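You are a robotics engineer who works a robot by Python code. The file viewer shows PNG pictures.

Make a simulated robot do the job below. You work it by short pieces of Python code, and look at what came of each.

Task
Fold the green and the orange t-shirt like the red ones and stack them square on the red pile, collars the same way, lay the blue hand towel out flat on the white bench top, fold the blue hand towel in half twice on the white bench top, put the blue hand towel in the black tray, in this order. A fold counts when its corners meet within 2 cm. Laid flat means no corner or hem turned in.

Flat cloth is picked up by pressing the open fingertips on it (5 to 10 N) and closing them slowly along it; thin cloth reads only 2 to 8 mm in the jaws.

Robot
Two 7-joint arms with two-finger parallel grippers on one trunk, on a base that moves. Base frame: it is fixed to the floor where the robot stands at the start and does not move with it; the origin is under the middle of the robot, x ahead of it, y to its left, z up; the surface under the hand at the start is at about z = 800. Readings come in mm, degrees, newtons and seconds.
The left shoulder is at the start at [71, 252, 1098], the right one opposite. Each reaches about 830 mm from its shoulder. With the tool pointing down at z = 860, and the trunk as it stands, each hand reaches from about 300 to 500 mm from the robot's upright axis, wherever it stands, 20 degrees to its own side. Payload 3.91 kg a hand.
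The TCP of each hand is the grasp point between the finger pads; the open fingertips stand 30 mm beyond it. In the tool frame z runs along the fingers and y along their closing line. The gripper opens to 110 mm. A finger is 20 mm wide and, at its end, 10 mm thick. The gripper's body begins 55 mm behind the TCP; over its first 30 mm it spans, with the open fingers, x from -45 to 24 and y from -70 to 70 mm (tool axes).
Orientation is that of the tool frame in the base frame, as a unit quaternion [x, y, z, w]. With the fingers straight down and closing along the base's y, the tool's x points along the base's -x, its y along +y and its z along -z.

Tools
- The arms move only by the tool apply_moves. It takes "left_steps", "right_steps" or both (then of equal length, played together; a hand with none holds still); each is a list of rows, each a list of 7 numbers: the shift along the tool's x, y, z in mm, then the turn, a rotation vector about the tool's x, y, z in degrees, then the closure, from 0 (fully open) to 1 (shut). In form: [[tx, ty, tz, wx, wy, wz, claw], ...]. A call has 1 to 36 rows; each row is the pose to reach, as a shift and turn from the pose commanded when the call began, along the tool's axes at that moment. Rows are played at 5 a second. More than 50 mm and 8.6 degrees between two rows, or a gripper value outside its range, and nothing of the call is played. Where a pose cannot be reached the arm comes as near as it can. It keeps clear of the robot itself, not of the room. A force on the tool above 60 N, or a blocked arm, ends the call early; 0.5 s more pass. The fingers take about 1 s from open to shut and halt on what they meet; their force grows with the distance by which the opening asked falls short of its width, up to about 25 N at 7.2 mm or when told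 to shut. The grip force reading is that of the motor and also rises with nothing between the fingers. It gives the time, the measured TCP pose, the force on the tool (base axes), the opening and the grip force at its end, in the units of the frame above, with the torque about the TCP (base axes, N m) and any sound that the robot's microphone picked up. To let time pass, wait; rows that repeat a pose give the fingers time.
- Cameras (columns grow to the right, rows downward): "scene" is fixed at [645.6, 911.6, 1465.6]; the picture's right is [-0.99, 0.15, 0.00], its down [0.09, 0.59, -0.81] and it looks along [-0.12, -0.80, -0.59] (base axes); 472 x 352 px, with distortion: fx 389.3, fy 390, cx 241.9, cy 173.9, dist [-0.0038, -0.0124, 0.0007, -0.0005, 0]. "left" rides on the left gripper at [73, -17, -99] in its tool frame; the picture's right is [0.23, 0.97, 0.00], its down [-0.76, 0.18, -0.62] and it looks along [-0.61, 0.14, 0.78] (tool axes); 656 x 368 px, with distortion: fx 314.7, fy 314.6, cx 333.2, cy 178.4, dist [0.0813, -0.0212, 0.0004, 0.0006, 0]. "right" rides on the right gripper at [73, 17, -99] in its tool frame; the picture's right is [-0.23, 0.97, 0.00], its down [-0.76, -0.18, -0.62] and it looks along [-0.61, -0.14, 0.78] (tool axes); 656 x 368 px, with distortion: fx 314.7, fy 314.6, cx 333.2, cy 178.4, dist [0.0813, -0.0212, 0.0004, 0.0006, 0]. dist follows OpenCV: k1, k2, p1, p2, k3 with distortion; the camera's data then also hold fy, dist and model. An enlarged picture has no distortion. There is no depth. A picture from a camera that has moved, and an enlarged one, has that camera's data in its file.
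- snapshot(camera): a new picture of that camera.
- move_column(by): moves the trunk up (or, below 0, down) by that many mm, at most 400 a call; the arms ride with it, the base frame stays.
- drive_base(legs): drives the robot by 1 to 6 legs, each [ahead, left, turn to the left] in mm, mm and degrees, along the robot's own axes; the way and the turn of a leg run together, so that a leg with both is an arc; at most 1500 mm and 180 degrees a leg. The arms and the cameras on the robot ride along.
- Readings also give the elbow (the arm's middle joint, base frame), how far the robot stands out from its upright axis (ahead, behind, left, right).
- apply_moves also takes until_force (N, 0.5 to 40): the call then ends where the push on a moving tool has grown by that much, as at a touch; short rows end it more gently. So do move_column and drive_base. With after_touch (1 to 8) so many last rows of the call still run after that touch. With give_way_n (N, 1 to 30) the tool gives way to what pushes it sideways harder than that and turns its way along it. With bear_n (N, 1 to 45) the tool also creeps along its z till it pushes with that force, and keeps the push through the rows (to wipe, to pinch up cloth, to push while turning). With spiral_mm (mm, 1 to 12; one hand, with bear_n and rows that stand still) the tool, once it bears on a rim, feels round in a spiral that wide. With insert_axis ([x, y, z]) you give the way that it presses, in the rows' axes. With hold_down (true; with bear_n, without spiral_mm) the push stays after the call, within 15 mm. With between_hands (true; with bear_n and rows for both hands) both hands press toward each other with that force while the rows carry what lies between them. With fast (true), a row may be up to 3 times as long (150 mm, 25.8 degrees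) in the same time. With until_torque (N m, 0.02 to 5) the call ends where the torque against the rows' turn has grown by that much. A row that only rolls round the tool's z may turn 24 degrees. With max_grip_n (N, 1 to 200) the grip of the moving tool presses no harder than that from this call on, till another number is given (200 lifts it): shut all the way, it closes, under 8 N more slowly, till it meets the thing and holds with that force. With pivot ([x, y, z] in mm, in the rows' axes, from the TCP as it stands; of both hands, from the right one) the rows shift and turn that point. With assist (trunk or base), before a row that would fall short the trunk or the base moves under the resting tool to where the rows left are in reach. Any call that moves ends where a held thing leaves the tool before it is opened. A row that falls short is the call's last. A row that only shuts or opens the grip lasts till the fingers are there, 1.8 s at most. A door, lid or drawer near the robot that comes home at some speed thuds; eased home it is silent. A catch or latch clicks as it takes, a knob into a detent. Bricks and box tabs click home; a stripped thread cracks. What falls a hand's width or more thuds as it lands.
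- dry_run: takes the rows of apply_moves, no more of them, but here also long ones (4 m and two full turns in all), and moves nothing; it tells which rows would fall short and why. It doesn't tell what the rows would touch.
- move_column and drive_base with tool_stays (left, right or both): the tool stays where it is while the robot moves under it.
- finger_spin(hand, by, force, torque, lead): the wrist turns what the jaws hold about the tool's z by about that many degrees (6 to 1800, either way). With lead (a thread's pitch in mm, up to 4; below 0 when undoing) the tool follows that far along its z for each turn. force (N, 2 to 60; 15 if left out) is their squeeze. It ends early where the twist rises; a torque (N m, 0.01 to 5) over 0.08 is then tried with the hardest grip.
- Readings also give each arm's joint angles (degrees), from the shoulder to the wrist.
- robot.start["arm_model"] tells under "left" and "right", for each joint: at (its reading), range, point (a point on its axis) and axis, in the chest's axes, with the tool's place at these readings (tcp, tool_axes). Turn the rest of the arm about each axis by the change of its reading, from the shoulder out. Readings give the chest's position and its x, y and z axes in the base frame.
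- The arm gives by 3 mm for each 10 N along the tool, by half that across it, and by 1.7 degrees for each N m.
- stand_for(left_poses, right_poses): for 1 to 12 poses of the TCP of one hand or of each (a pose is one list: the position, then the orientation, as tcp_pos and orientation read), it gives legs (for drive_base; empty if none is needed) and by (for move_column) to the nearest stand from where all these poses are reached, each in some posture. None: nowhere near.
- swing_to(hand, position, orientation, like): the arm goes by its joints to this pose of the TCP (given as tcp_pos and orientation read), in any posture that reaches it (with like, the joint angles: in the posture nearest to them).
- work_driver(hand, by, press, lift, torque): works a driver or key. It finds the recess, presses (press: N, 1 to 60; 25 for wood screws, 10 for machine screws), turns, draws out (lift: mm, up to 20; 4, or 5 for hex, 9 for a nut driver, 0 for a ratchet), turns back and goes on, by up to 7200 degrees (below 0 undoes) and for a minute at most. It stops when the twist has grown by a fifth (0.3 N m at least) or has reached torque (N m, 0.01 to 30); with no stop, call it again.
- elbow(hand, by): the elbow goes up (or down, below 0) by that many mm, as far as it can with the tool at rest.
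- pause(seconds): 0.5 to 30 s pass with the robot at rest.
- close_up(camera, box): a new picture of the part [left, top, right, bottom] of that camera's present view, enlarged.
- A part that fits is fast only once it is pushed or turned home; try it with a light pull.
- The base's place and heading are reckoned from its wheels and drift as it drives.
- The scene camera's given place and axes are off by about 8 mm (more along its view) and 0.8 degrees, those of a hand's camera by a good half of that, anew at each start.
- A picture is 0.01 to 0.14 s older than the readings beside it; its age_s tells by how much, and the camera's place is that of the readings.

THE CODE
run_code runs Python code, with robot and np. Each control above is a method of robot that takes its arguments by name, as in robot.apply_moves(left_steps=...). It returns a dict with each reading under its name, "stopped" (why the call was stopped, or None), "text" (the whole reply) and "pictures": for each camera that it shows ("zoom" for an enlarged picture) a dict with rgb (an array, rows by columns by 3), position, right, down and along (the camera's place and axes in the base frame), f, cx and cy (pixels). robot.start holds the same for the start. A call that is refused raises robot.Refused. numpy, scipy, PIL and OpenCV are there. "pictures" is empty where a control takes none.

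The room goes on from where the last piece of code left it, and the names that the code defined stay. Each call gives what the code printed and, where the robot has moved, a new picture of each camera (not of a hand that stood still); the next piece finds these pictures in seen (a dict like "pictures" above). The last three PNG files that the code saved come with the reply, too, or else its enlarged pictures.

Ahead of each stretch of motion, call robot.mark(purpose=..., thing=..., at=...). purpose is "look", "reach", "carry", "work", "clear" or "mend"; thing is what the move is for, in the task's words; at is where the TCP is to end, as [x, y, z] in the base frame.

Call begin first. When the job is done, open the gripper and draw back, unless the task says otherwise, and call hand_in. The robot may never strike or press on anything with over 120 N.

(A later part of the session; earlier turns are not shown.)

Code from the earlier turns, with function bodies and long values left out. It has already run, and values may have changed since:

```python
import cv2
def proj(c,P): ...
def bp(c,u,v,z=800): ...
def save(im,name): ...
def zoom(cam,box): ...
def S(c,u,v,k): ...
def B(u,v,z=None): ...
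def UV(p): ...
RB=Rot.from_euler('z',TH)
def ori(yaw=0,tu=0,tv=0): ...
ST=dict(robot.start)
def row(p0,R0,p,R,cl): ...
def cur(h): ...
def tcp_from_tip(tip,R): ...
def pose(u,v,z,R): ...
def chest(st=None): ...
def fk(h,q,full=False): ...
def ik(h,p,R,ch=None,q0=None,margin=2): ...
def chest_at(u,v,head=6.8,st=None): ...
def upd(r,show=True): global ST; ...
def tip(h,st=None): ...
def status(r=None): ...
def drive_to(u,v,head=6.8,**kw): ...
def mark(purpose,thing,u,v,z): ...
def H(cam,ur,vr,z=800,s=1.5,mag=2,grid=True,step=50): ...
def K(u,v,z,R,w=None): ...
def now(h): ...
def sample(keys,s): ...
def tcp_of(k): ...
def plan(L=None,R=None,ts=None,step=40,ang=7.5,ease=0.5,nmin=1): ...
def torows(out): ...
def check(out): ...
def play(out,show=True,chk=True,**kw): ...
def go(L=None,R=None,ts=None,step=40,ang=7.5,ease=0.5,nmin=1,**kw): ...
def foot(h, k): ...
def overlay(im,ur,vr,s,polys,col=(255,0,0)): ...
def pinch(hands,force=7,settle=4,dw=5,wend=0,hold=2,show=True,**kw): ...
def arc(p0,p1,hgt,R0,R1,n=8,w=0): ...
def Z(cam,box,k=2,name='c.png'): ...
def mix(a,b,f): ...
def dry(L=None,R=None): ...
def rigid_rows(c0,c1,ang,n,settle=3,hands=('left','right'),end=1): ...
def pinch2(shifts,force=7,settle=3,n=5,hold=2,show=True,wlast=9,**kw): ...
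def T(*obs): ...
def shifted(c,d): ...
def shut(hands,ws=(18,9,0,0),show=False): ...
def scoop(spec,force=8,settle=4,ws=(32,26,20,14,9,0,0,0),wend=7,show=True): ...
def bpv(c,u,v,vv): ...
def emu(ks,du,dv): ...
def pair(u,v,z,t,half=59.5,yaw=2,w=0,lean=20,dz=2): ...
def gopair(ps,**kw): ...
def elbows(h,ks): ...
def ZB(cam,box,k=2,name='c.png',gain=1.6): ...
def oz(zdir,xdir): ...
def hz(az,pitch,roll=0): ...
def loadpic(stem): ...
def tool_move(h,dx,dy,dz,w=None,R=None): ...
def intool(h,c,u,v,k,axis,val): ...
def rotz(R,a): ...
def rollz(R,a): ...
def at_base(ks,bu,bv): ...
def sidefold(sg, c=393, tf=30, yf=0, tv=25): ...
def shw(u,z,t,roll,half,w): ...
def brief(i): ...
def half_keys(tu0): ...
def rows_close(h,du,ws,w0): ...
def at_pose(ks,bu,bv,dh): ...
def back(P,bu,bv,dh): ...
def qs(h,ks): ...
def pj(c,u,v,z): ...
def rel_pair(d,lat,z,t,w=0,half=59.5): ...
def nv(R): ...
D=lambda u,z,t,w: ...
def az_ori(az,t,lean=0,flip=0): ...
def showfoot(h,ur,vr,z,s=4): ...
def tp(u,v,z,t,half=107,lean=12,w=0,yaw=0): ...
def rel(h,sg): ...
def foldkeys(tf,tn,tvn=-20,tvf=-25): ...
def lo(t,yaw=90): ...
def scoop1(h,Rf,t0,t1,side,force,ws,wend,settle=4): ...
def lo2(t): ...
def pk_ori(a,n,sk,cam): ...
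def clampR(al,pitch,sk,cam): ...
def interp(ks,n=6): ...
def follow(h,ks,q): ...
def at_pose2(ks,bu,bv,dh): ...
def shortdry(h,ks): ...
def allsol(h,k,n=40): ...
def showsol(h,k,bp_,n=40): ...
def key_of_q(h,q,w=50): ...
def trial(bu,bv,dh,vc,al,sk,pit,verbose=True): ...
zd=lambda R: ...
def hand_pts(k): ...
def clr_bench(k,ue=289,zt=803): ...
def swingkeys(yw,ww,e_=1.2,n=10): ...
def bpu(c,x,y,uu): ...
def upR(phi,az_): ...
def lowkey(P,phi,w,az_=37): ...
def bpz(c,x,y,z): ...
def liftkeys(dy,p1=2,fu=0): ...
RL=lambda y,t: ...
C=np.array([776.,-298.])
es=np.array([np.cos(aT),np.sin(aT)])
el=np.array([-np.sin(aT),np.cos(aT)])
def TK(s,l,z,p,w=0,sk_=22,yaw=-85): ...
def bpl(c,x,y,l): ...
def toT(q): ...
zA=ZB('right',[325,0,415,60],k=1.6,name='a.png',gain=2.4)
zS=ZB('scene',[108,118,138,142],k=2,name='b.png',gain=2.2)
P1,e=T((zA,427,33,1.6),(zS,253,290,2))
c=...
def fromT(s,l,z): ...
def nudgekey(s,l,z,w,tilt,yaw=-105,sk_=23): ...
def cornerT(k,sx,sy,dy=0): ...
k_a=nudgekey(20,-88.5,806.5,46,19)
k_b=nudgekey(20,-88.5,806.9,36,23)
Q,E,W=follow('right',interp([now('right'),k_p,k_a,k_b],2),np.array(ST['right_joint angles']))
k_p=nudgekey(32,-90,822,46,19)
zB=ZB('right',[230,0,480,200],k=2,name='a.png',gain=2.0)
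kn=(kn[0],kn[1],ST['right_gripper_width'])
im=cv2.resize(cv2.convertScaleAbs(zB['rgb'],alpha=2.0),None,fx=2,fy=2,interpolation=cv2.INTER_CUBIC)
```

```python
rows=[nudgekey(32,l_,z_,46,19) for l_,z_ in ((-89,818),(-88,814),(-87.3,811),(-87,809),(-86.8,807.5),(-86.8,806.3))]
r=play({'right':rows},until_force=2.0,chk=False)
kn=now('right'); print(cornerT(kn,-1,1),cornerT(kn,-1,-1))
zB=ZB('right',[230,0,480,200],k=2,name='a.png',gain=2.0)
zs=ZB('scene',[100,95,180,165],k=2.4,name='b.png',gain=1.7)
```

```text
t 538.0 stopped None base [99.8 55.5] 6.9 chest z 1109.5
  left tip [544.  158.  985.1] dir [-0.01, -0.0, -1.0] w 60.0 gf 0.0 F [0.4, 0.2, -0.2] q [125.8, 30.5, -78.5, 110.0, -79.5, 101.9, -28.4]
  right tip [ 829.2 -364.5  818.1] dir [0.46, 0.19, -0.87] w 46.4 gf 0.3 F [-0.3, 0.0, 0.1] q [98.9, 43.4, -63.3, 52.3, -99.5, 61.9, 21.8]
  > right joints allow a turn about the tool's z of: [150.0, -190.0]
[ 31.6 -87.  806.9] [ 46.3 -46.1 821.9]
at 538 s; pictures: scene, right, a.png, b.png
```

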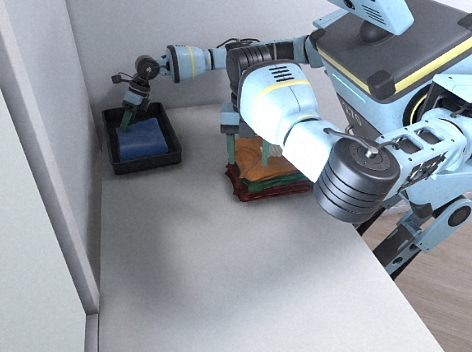

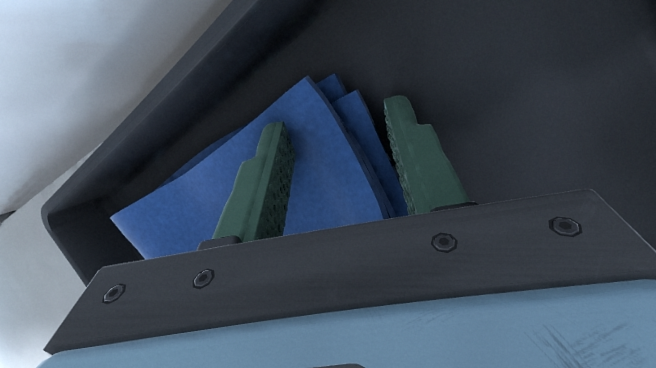

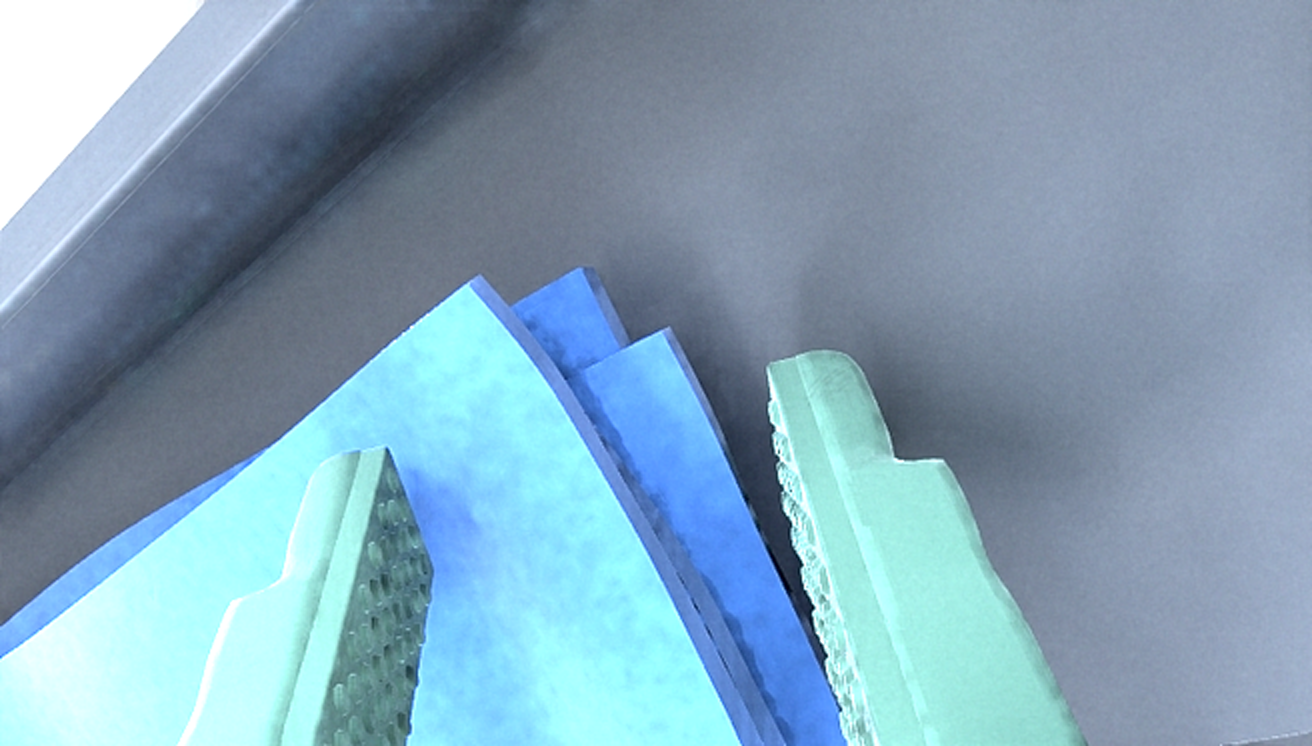

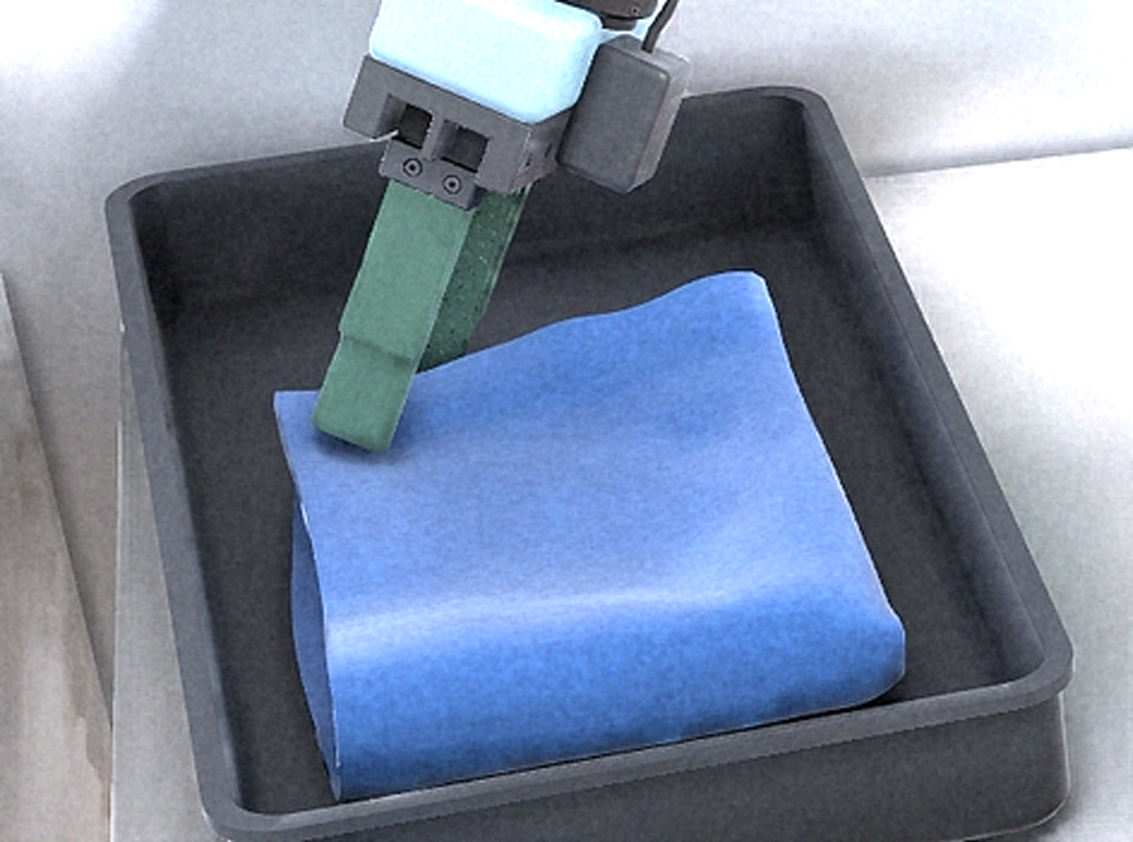

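```python
rows=[]
for w_,l_,dz in ((42.8,-86,14.5),(39.6,-85.3,14.2),(36.4,-85,14),(33.2,-85,14),(33.2,-85,14)):
    rows.append(nudgekey(32,l_,806.6,w_,np.degrees(np.arcsin(dz/w_))))
r=play({'right':rows},chk=False)
kn=now('right'); kn=(kn[0],kn[1],ST['right_gripper_width']); print(cornerT(kn,-1,1),cornerT(kn,-1,-1))
zC=ZB('right',[230,0,480,200],k=2,name='a.png',gain=2.0)
zs=ZB('scene',[100,95,180,165],k=2.4,name='b.png',gain=1.7)
```

```text
t 539.2 stopped None base [99.8 55.5] 6.9 chest z 1109.5
  left tip [543.8 158.1 985.2] dir [-0.01, -0.0, -1.0] w 60.0 gf 0.0 F [0.3, 0.0, -0.2] q [125.8, 30.5, -78.5, 110.0, -79.5, 101.8, -28.4]
  right tip [ 827.4 -369.9  817.6] dir [0.48, 0.27, -0.83] w 31.2 gf 0.0 F [-0.5, 0.3, 1.6] q [96.7, 44.4, -59.8, 50.6, -94.0, 60.5, 17.9]
  > right joints allow a turn about the tool's z of: [150.0, -190.0]
[ 32.  -84.6 807.4] [ 41.8 -58.1 820.6]
at 539 s; pictures: scene, right, a.png, b.png
```

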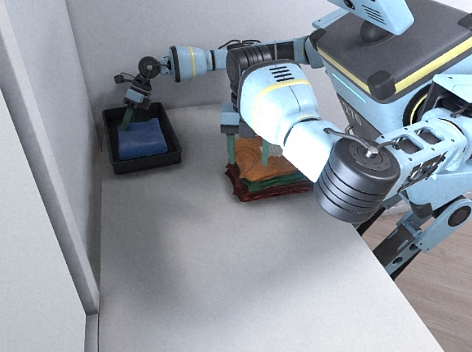

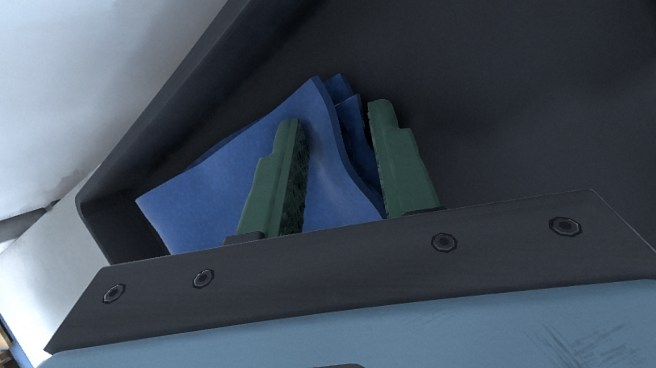

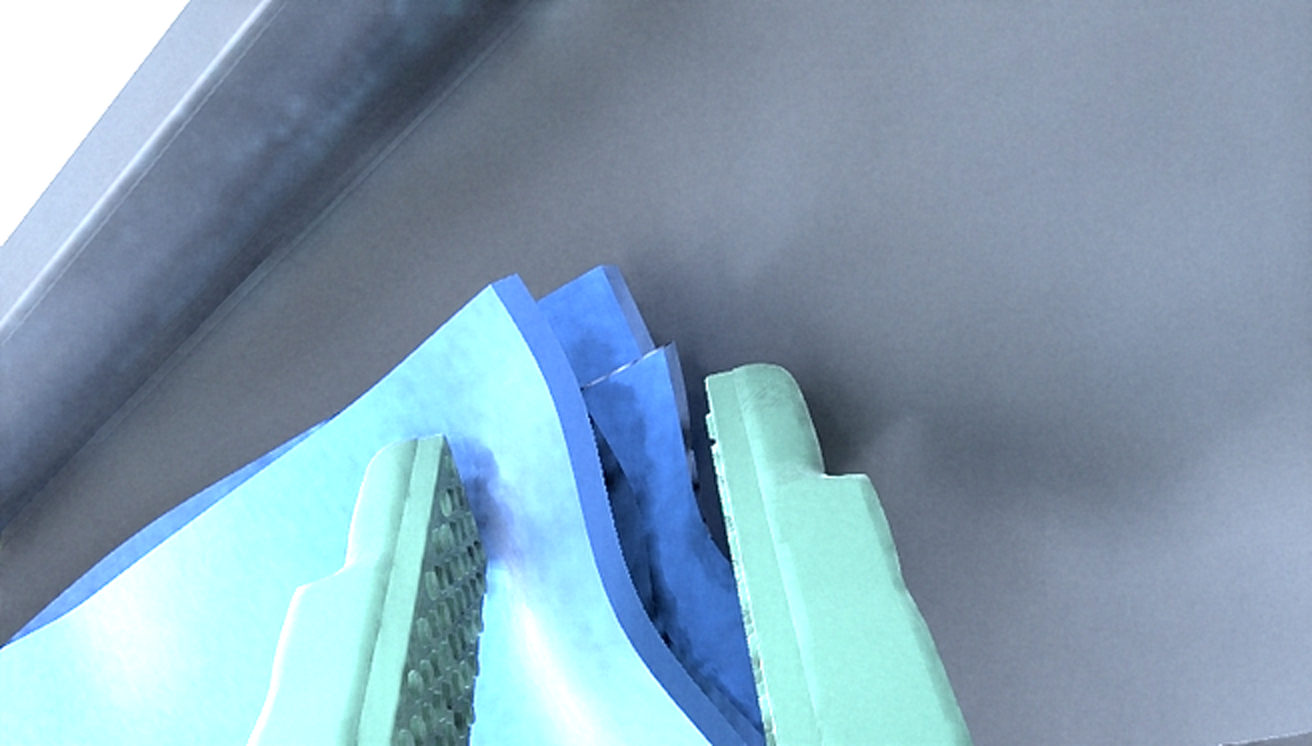

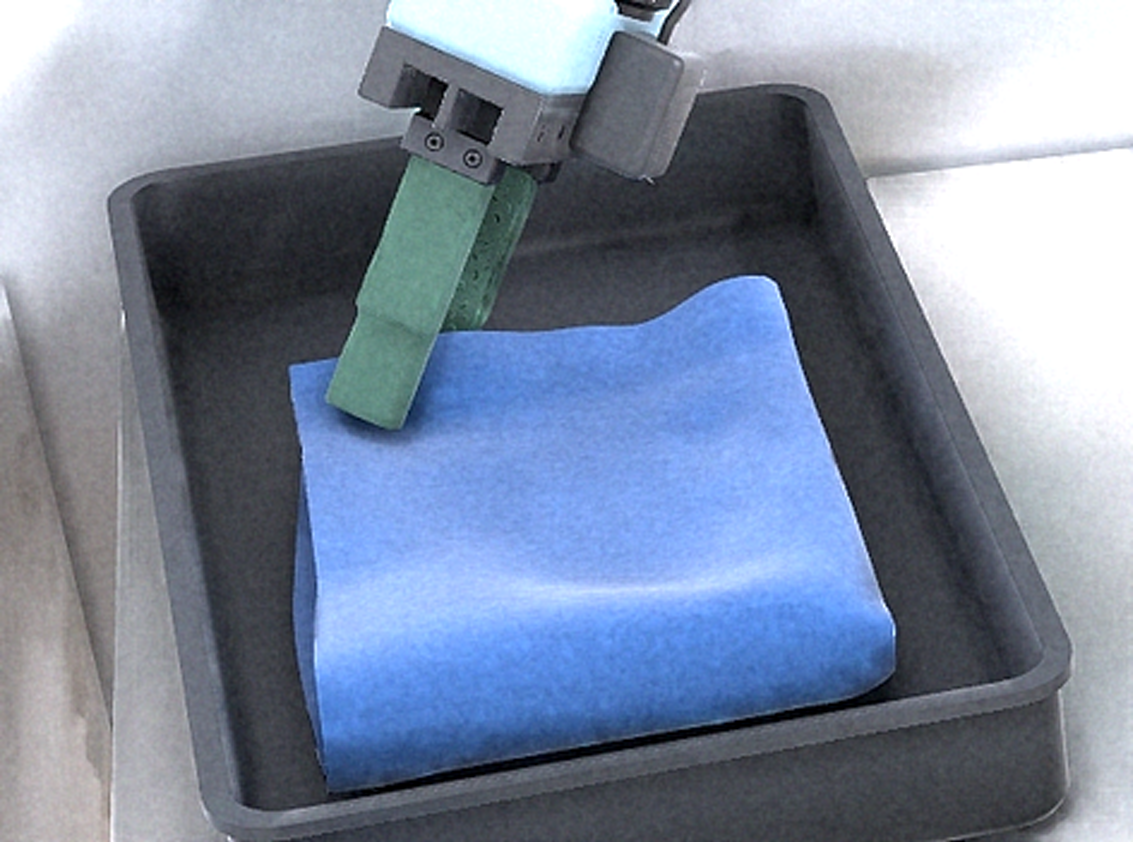

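```python
print('before',[toT(UV(bp(*S(zB,*q,2),z=z))) for q,z in (((470,282),830),((664,329),813),((583,267),808))])
print('now   ',[toT(UV(bp(*S(zC,*q,2),z=z))) for q,z in (((492,284),833),((664,346),813),((603,265),808))])
print('L1',toT(T((zC,492,284,2),(zs,289,366,2.4))[0]))
zD=ZB('right',[295,60,415,225],k=2.4,name='a.png',gain=2.2)
print(UV(np.array(ST['right_elbow'])), ST.get('right_torque'))
kn=now('right'); P_=np.array([toT(p) for p in hand_pts(kn)]); print(P_[8:][np.argsort(P_[8:,2])[:4]].round().tolist())
```

```text
before [array([ 72.2, -78.1, 830. ]), array([ 58.4, -88.9, 813. ]), array([ 70.8, -81.9, 808. ])]
now    [array([ 67. , -88.7, 833. ]), array([ 54.4, -93.3, 813. ]), array([ 67.5, -89. , 808. ])]
L1 [ 67.6 -87.1 830.2]
[ 413.9 -412.9 1013. ] [0.04, -0.05, -0.01]
[[-56.0, -134.0, 843.0], [-0.0, -166.0, 867.0], [-71.0, -141.0, 868.0], [-15.0, -173.0, 892.0]]
at 539 s; pictures: a.png
```

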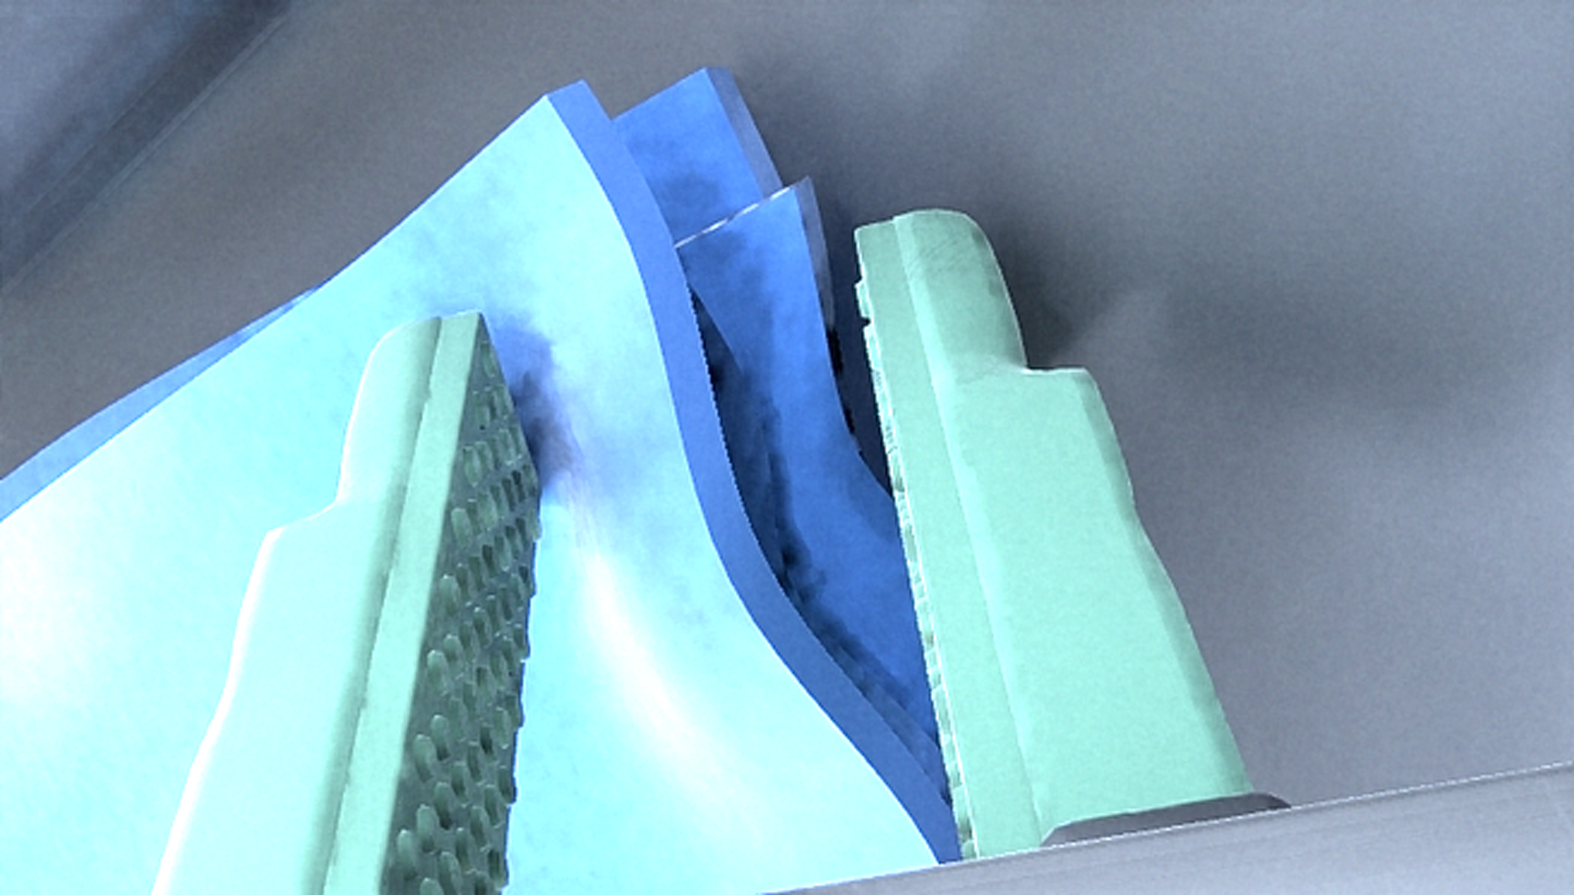

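```python
p,R,w=now('right')
rows=[K(p[0],p[1],p[2]+dz,R,w) for dz in (1,2,3.5,6,11,18,24)]
r=play({'right':rows},chk=False)
zE=ZB('right',[230,0,480,200],k=2,name='a.png',gain=2.0)
zs=ZB('scene',[100,95,180,165],k=2.4,name='b.png',gain=1.7)
```

```text
t 541.2 stopped None base [99.8 55.5] 6.9 chest z 1109.5
  left tip [544.  158.  985.1] dir [-0.01, -0.0, -1.0] w 60.0 gf 0.1 F [0.5, 0.2, -0.2] q [125.8, 30.5, -78.5, 110.0, -79.5, 101.9, -28.4]
  right tip [ 828.  -368.7  840.4] dir [0.48, 0.27, -0.83] w 34.4 gf 0.0 F [-0.4, -0.2, -0.5] q [98.6, 45.3, -59.9, 52.5, -94.5, 62.5, 19.8]
  > right joints allow a turn about the tool's z of: [150.0, -190.0]
at 541 s; pictures: scene, right, a.png, b.png
```

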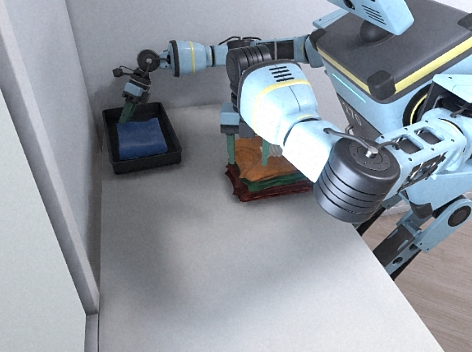

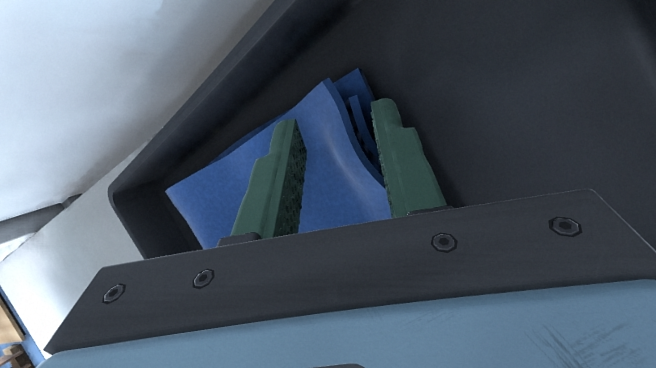

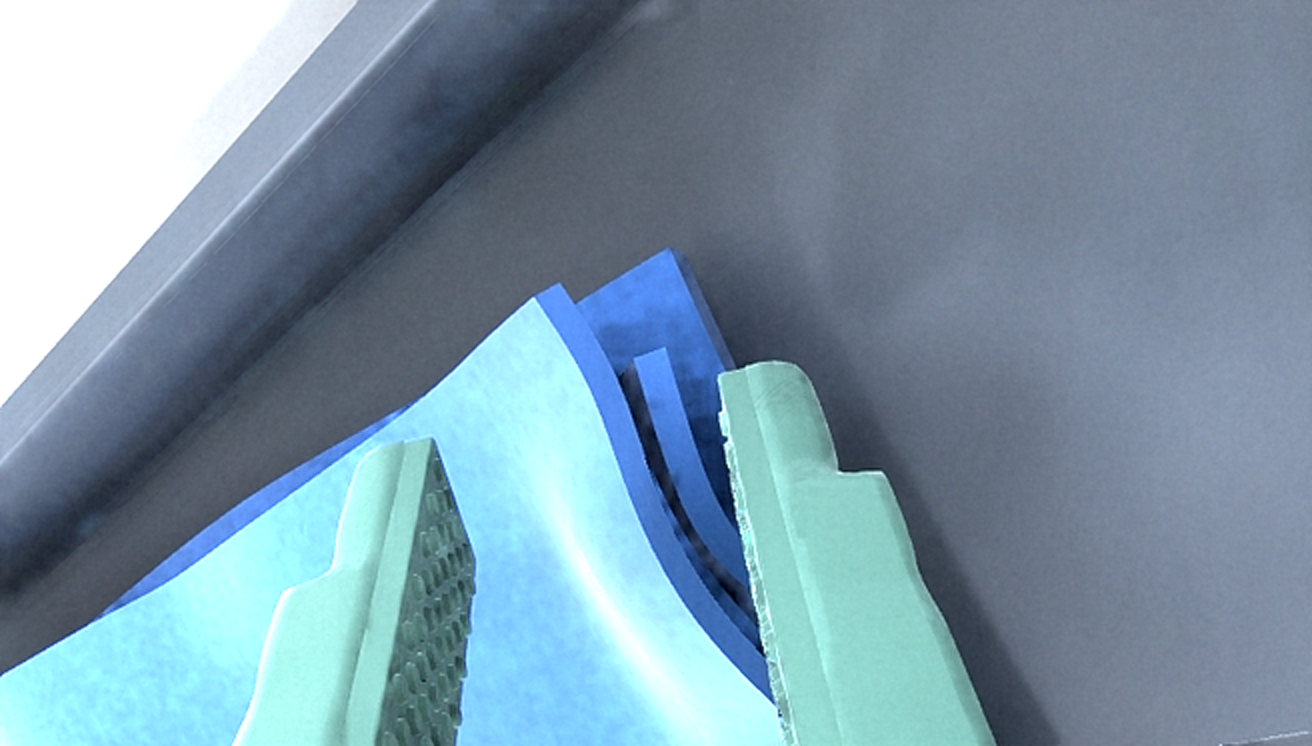

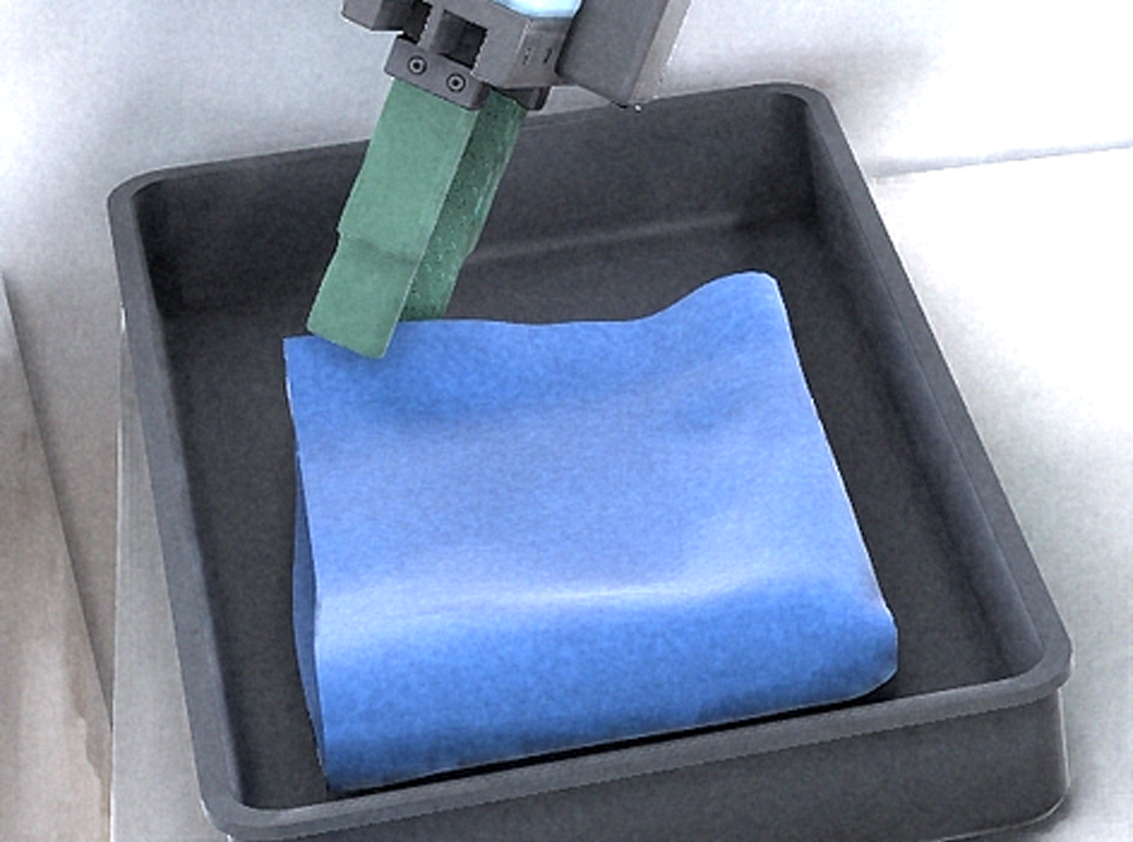

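```python
p,R,w=now('right')
d=np.r_[el,0]
ks=[K(*(p-7*d+[0,0,4]),R,40),K(*(p-14*d+[0,0,16]),clampR(-103,108,23,1),46),K(*(p-10*d+[-3,0,45]),clampR(-100,100,23,1),50)]
mark('clear','blue hand towel',*(ks[-1][0]-30*zd(ks[-1][1])))
r=go(R=ks,step=10,ang=3,ease=0.5)
zF=ZB('right',[230,0,480,200],k=2,name='a.png',gain=2.0)
zs=ZB('scene',[100,95,180,165],k=2.4,name='b.png',gain=1.7)
```

```text
t 543.1 stopped None base [99.8 55.5] 6.9 chest z 1109.5
  left tip [543.9 158.1 985.2] dir [-0.01, -0.0, -1.0] w 60.0 gf 0.1 F [0.4, -0.1, -0.2] q [125.8, 30.5, -78.5, 110.0, -79.5, 101.9, -28.4]
  right tip [ 825.8 -379.3  885.9] dir [0.41, 0.09, -0.91] w 48.4 gf 0.0 F [-0.5, -0.1, -0.3] q [107.6, 43.8, -66.2, 53.8, -104.1, 72.3, 19.5]
  > right joints allow a turn about the tool's z of: [150.0, -190.0]
at 543 s; pictures: scene, right, a.png, b.png
```

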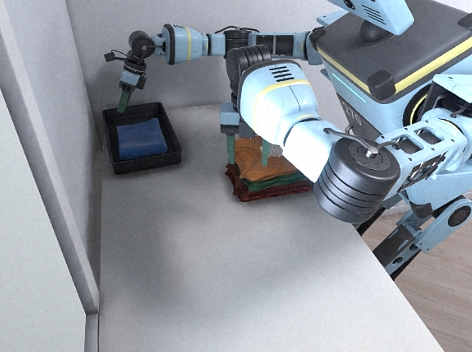

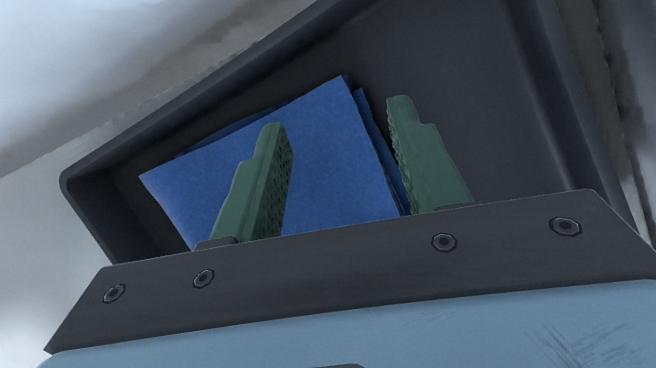

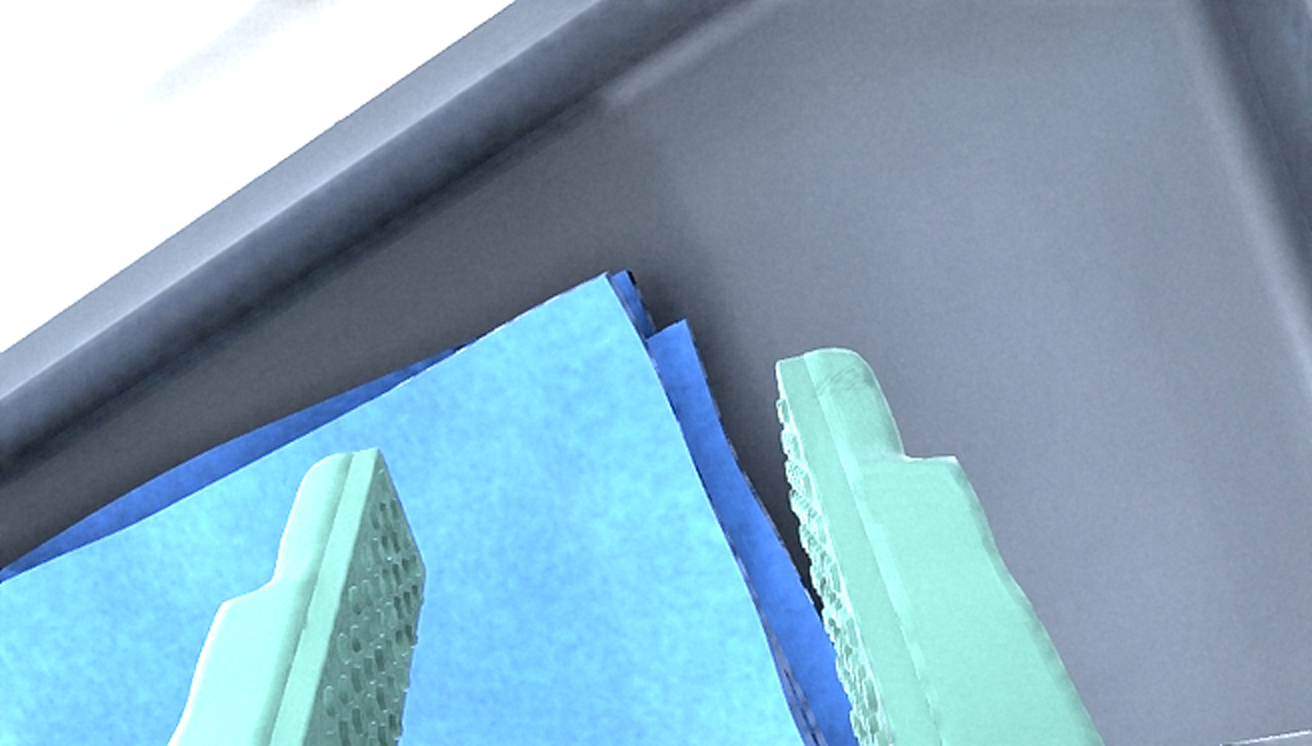

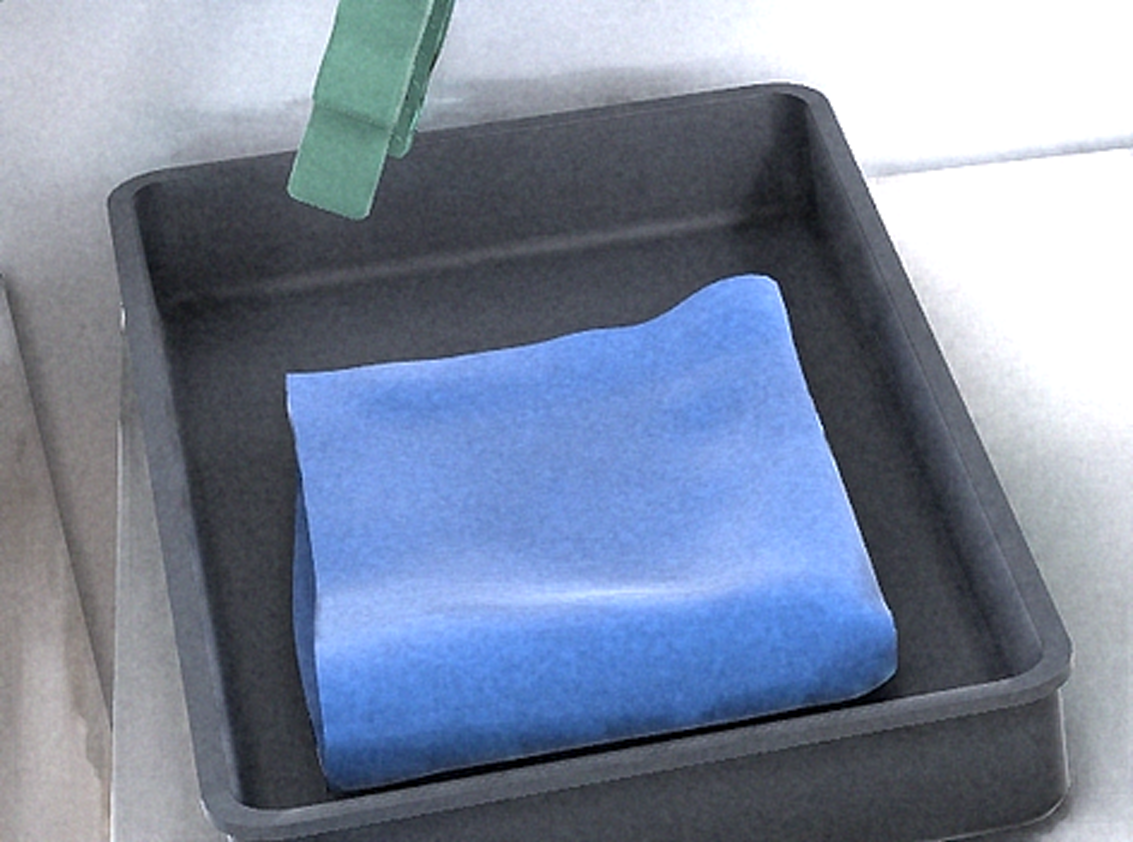

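```python
P1,e=T((zF,606,273,2),(zs,286,375,2.4)); print('L1',toT(P1),e, 'cam',toT(UV(zF['position'])))
c={'L1':toT(UV(bp(*S(zF,606,273,2),z=P1[2]))),'L3':toT(UV(bp(*S(zF,685,320,2),z=813))),'L4':toT(UV(bp(*S(zF,626,270,2),z=808)))}
print(c)
for a,b in (('L1','L3'),('L1','L4'),('L3','L4')): print(a,b,np.linalg.norm((c[a]-c[b])[:2]).round(1))
zG=ZB('right',[325,60,425,220],k=2.4,name='a.png',gain=2.2)
zH=ZB('right',[315,62,385,112],k=1.6,name='b.png',gain=2.2)
```

```text
L1 [ 69.  -87.7 827.2] [0.3, 0.3] cam [  48.4 -130.3 1027.4]
{'L1': array([ 69.3, -87.7, 827.2]), 'L3': array([ 57.3, -93.6, 813. ]), 'L4': array([ 70.1, -87.1, 808. ])}
L1 L3 13.4
L1 L4 1.0
L3 L4 14.4
at 543 s; pictures: a.png, b.png
```

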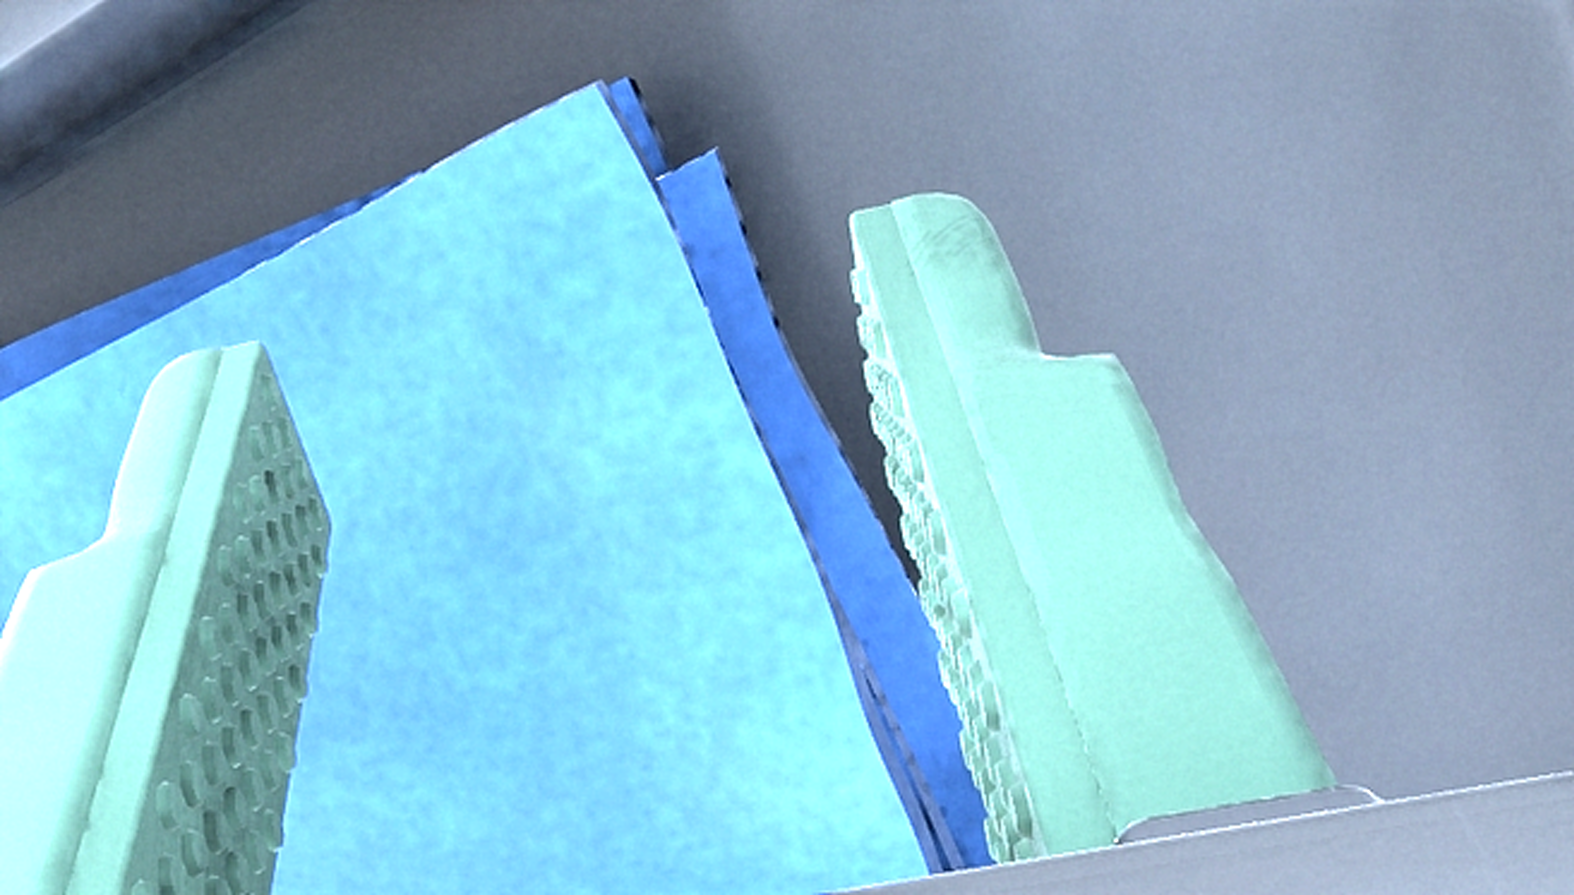

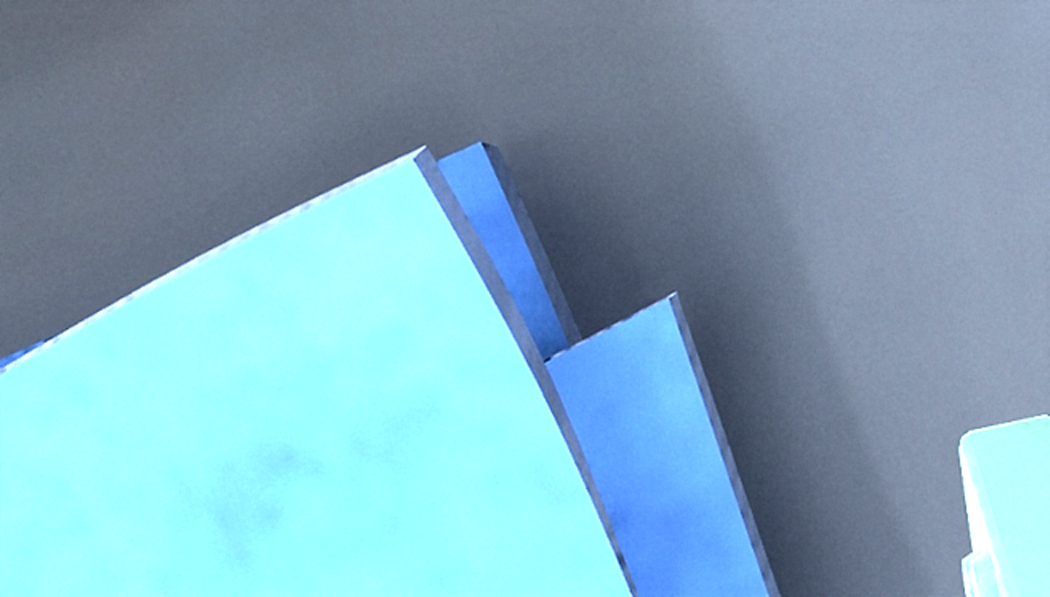

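```python
def ortho_from(cam_pic,sr,lr,z,k=8,gain=2.2):
    ss=np.arange(sr[1],sr[0],-1/k); ls=np.arange(lr[1],lr[0],-1/k)
    L_,S_=np.meshgrid(ls,ss); U=C[0]+S_*es[0]+L_*el[0]; V=C[1]+S_*es[1]+L_*el[1]
    X,Y=B(U,V); Pw=np.stack([X,Y,np.full_like(X,z)],-1)
    q=np.nan_to_num(proj(cam_pic,Pw),nan=-99).astype(np.float32)
    im=cv2.convertScaleAbs(cv2.remap(np.ascontiguousarray(cam_pic['rgb']),q[...,0],q[...,1],cv2.INTER_CUBIC),alpha=gain)
    for l in range(int(lr[0]),int(lr[1])+1,10):
        x=int((lr[1]-l)*k); cv2.line(im,(x,0),(x,im.shape[0]),(255,255,0),1); cv2.putText(im,str(l),(x+2,12),0,0.4,(255,0,255),1)
    for s in range(int(sr[0]),int(sr[1])+1,20):
        y=int((sr[1]-s)*k); cv2.line(im,(0,y),(25,y),(255,255,0),1); cv2.putText(im,str(s),(2,y-3),0,0.4,(255,0,255),1)
    return im
zF2=zoom('right',[330,130,430,225])
ims=[ortho_from(p_,(-40,80),(-110,-60),819,k=7) for p_ in (zB,zE,zF2)]
save(np.hstack(ims),'a.png')
for p_ in (zB,zC,zE,zF): print(toT(UV(p_['position'])))
save(cv2.resize(cv2.convertScaleAbs(zF2['rgb'],alpha=2.4),None,fx=2,fy=2,interpolation=cv2.INTER_CUBIC),'b.png')
```

```text
[  41.6 -137.   951.5]
[  34.4 -154.5  943.8]
[  34.7 -153.4  966.8]
[  48.4 -130.3 1027.4]
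at 543 s; pictures: a.png, b.png
```

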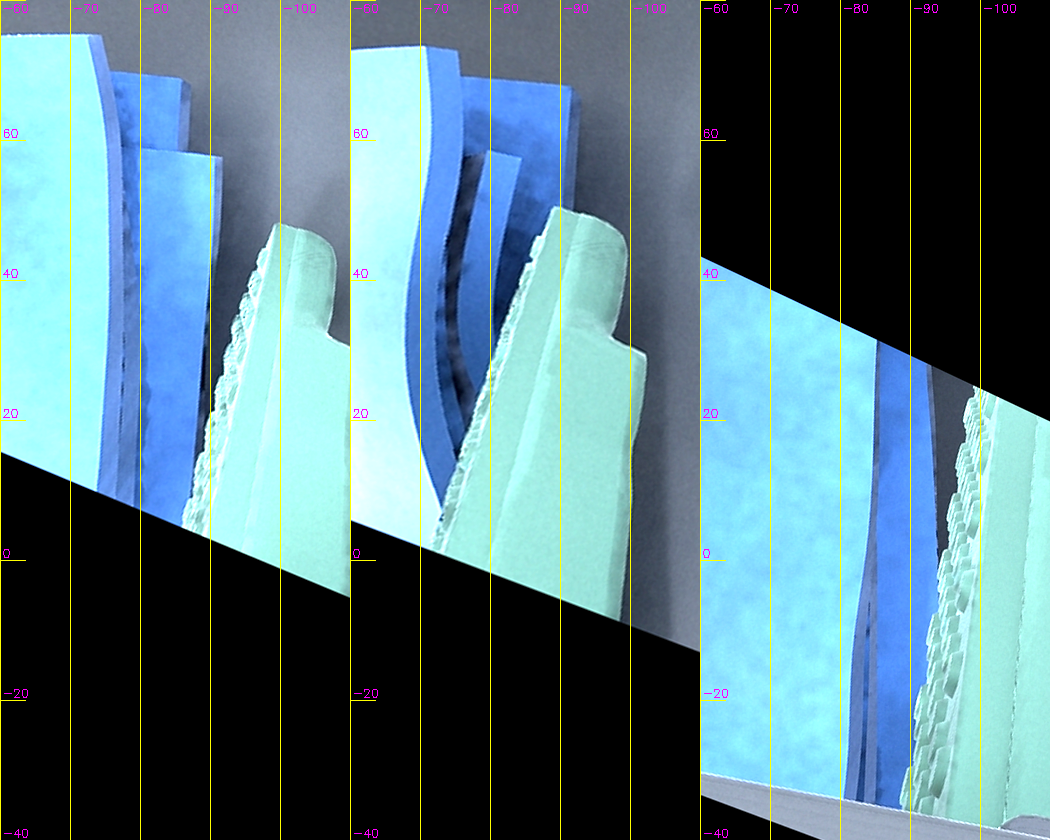

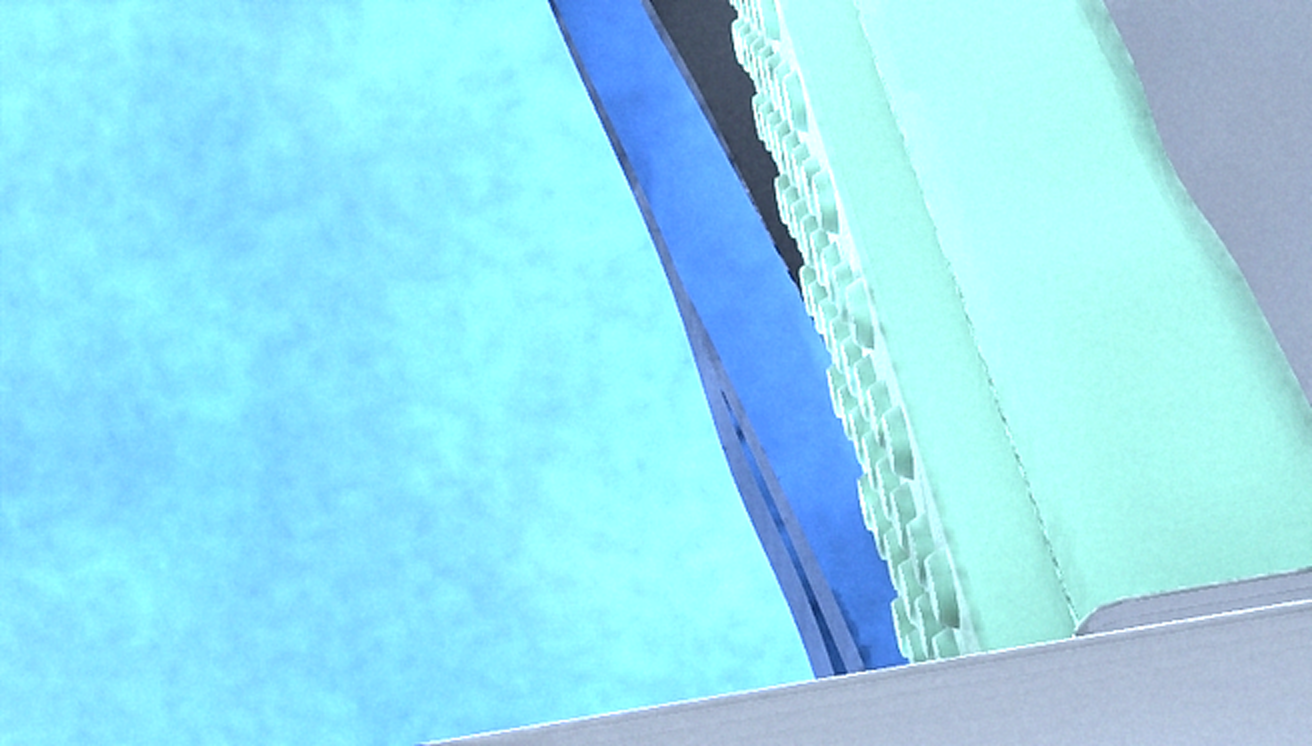

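```python
kr=[K(800,-335,945,clampR(-95,94,21,1),85),K(745,-260,1010,clampR(-90,90,18,1),110)]
pl0,Rl0,_=now('left')
kl=[K(pl0[0]-5,pl0[1]+20,pl0[2]+12,Rl0,85),K(pl0[0]-15,pl0[1]+55,pl0[2]+25,Rl0,110)]
Q,E,W=follow('right',interp([now('right')]+kr,3),np.array(ST['right_joint angles'])); print(np.c_[Q.round(),E.round(),W].astype(int))
mark('clear','blue hand towel',515,-260,1038)
if W[:,1].min()>-445:
    r=go(L=kl,R=kr,step=30,ang=6,ease=0.7)
    if r: r=drive_to(-120,55.5,6.9)
```

```text
[[ 108   44  -64   59 -107   77   22    0  427 -411 1060]
 [ 109   44  -63   63 -109   81   23    0  427 -411 1064]
 [ 110   44  -62   66 -110   86   24    0  429 -410 1071]
 [ 112   44  -62   73 -110   90   28    0  428 -412 1077]
 [ 113   44  -62   78 -109   95   31    0  430 -410 1085]
 [ 115   43  -61   82 -108  100   34    0  435 -405 1093]]
t 545.4 stopped None base [99.8 55.5] 6.9 chest z 1108.7
  left tip [ 529.   213.  1010.3] dir [-0.01, -0.0, -1.0] w 108.0 gf 0.1 F [0.5, 0.0, -0.2] q [130.9, 40.1, -79.3, 114.9, -73.8, 102.4, -32.2]
  right tip [ 744.4 -260.5 1009.7] dir [0.31, -0.0, -0.95] w 110.0 gf 0.0 F [0.0, -0.3, 0.1] q [120.1, 44.6, -69.2, 82.5, -103.7, 96.2, 34.9]
  > left joints allow a turn about the tool's z of: [140.0, -210.0]
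  > right joints allow a turn about the tool's z of: [140.0, -200.0]
leg [-219.8    0.4    0. ]
t 547.4 stopped None base [-119.2   52.7] 7.4 chest z 1108.7
  left tip [ 307.4  214.9 1010.3] dir [-0.01, -0.0, -1.0] w 108.0 gf 0.0 F [0.0, 0.2, 0.1] q [131.0, 40.2, -79.3, 115.1, -73.8, 102.3, -32.1]
  right tip [ 525.1 -257.6 1010.1] dir [0.31, 0.0, -0.95] w 110.0 gf 0.1 F [-0.3, -0.2, -0.4] q [120.1, 44.7, -69.2, 82.5, -103.7, 96.1, 34.9]
at 547 s; pictures: scene, right, left
```

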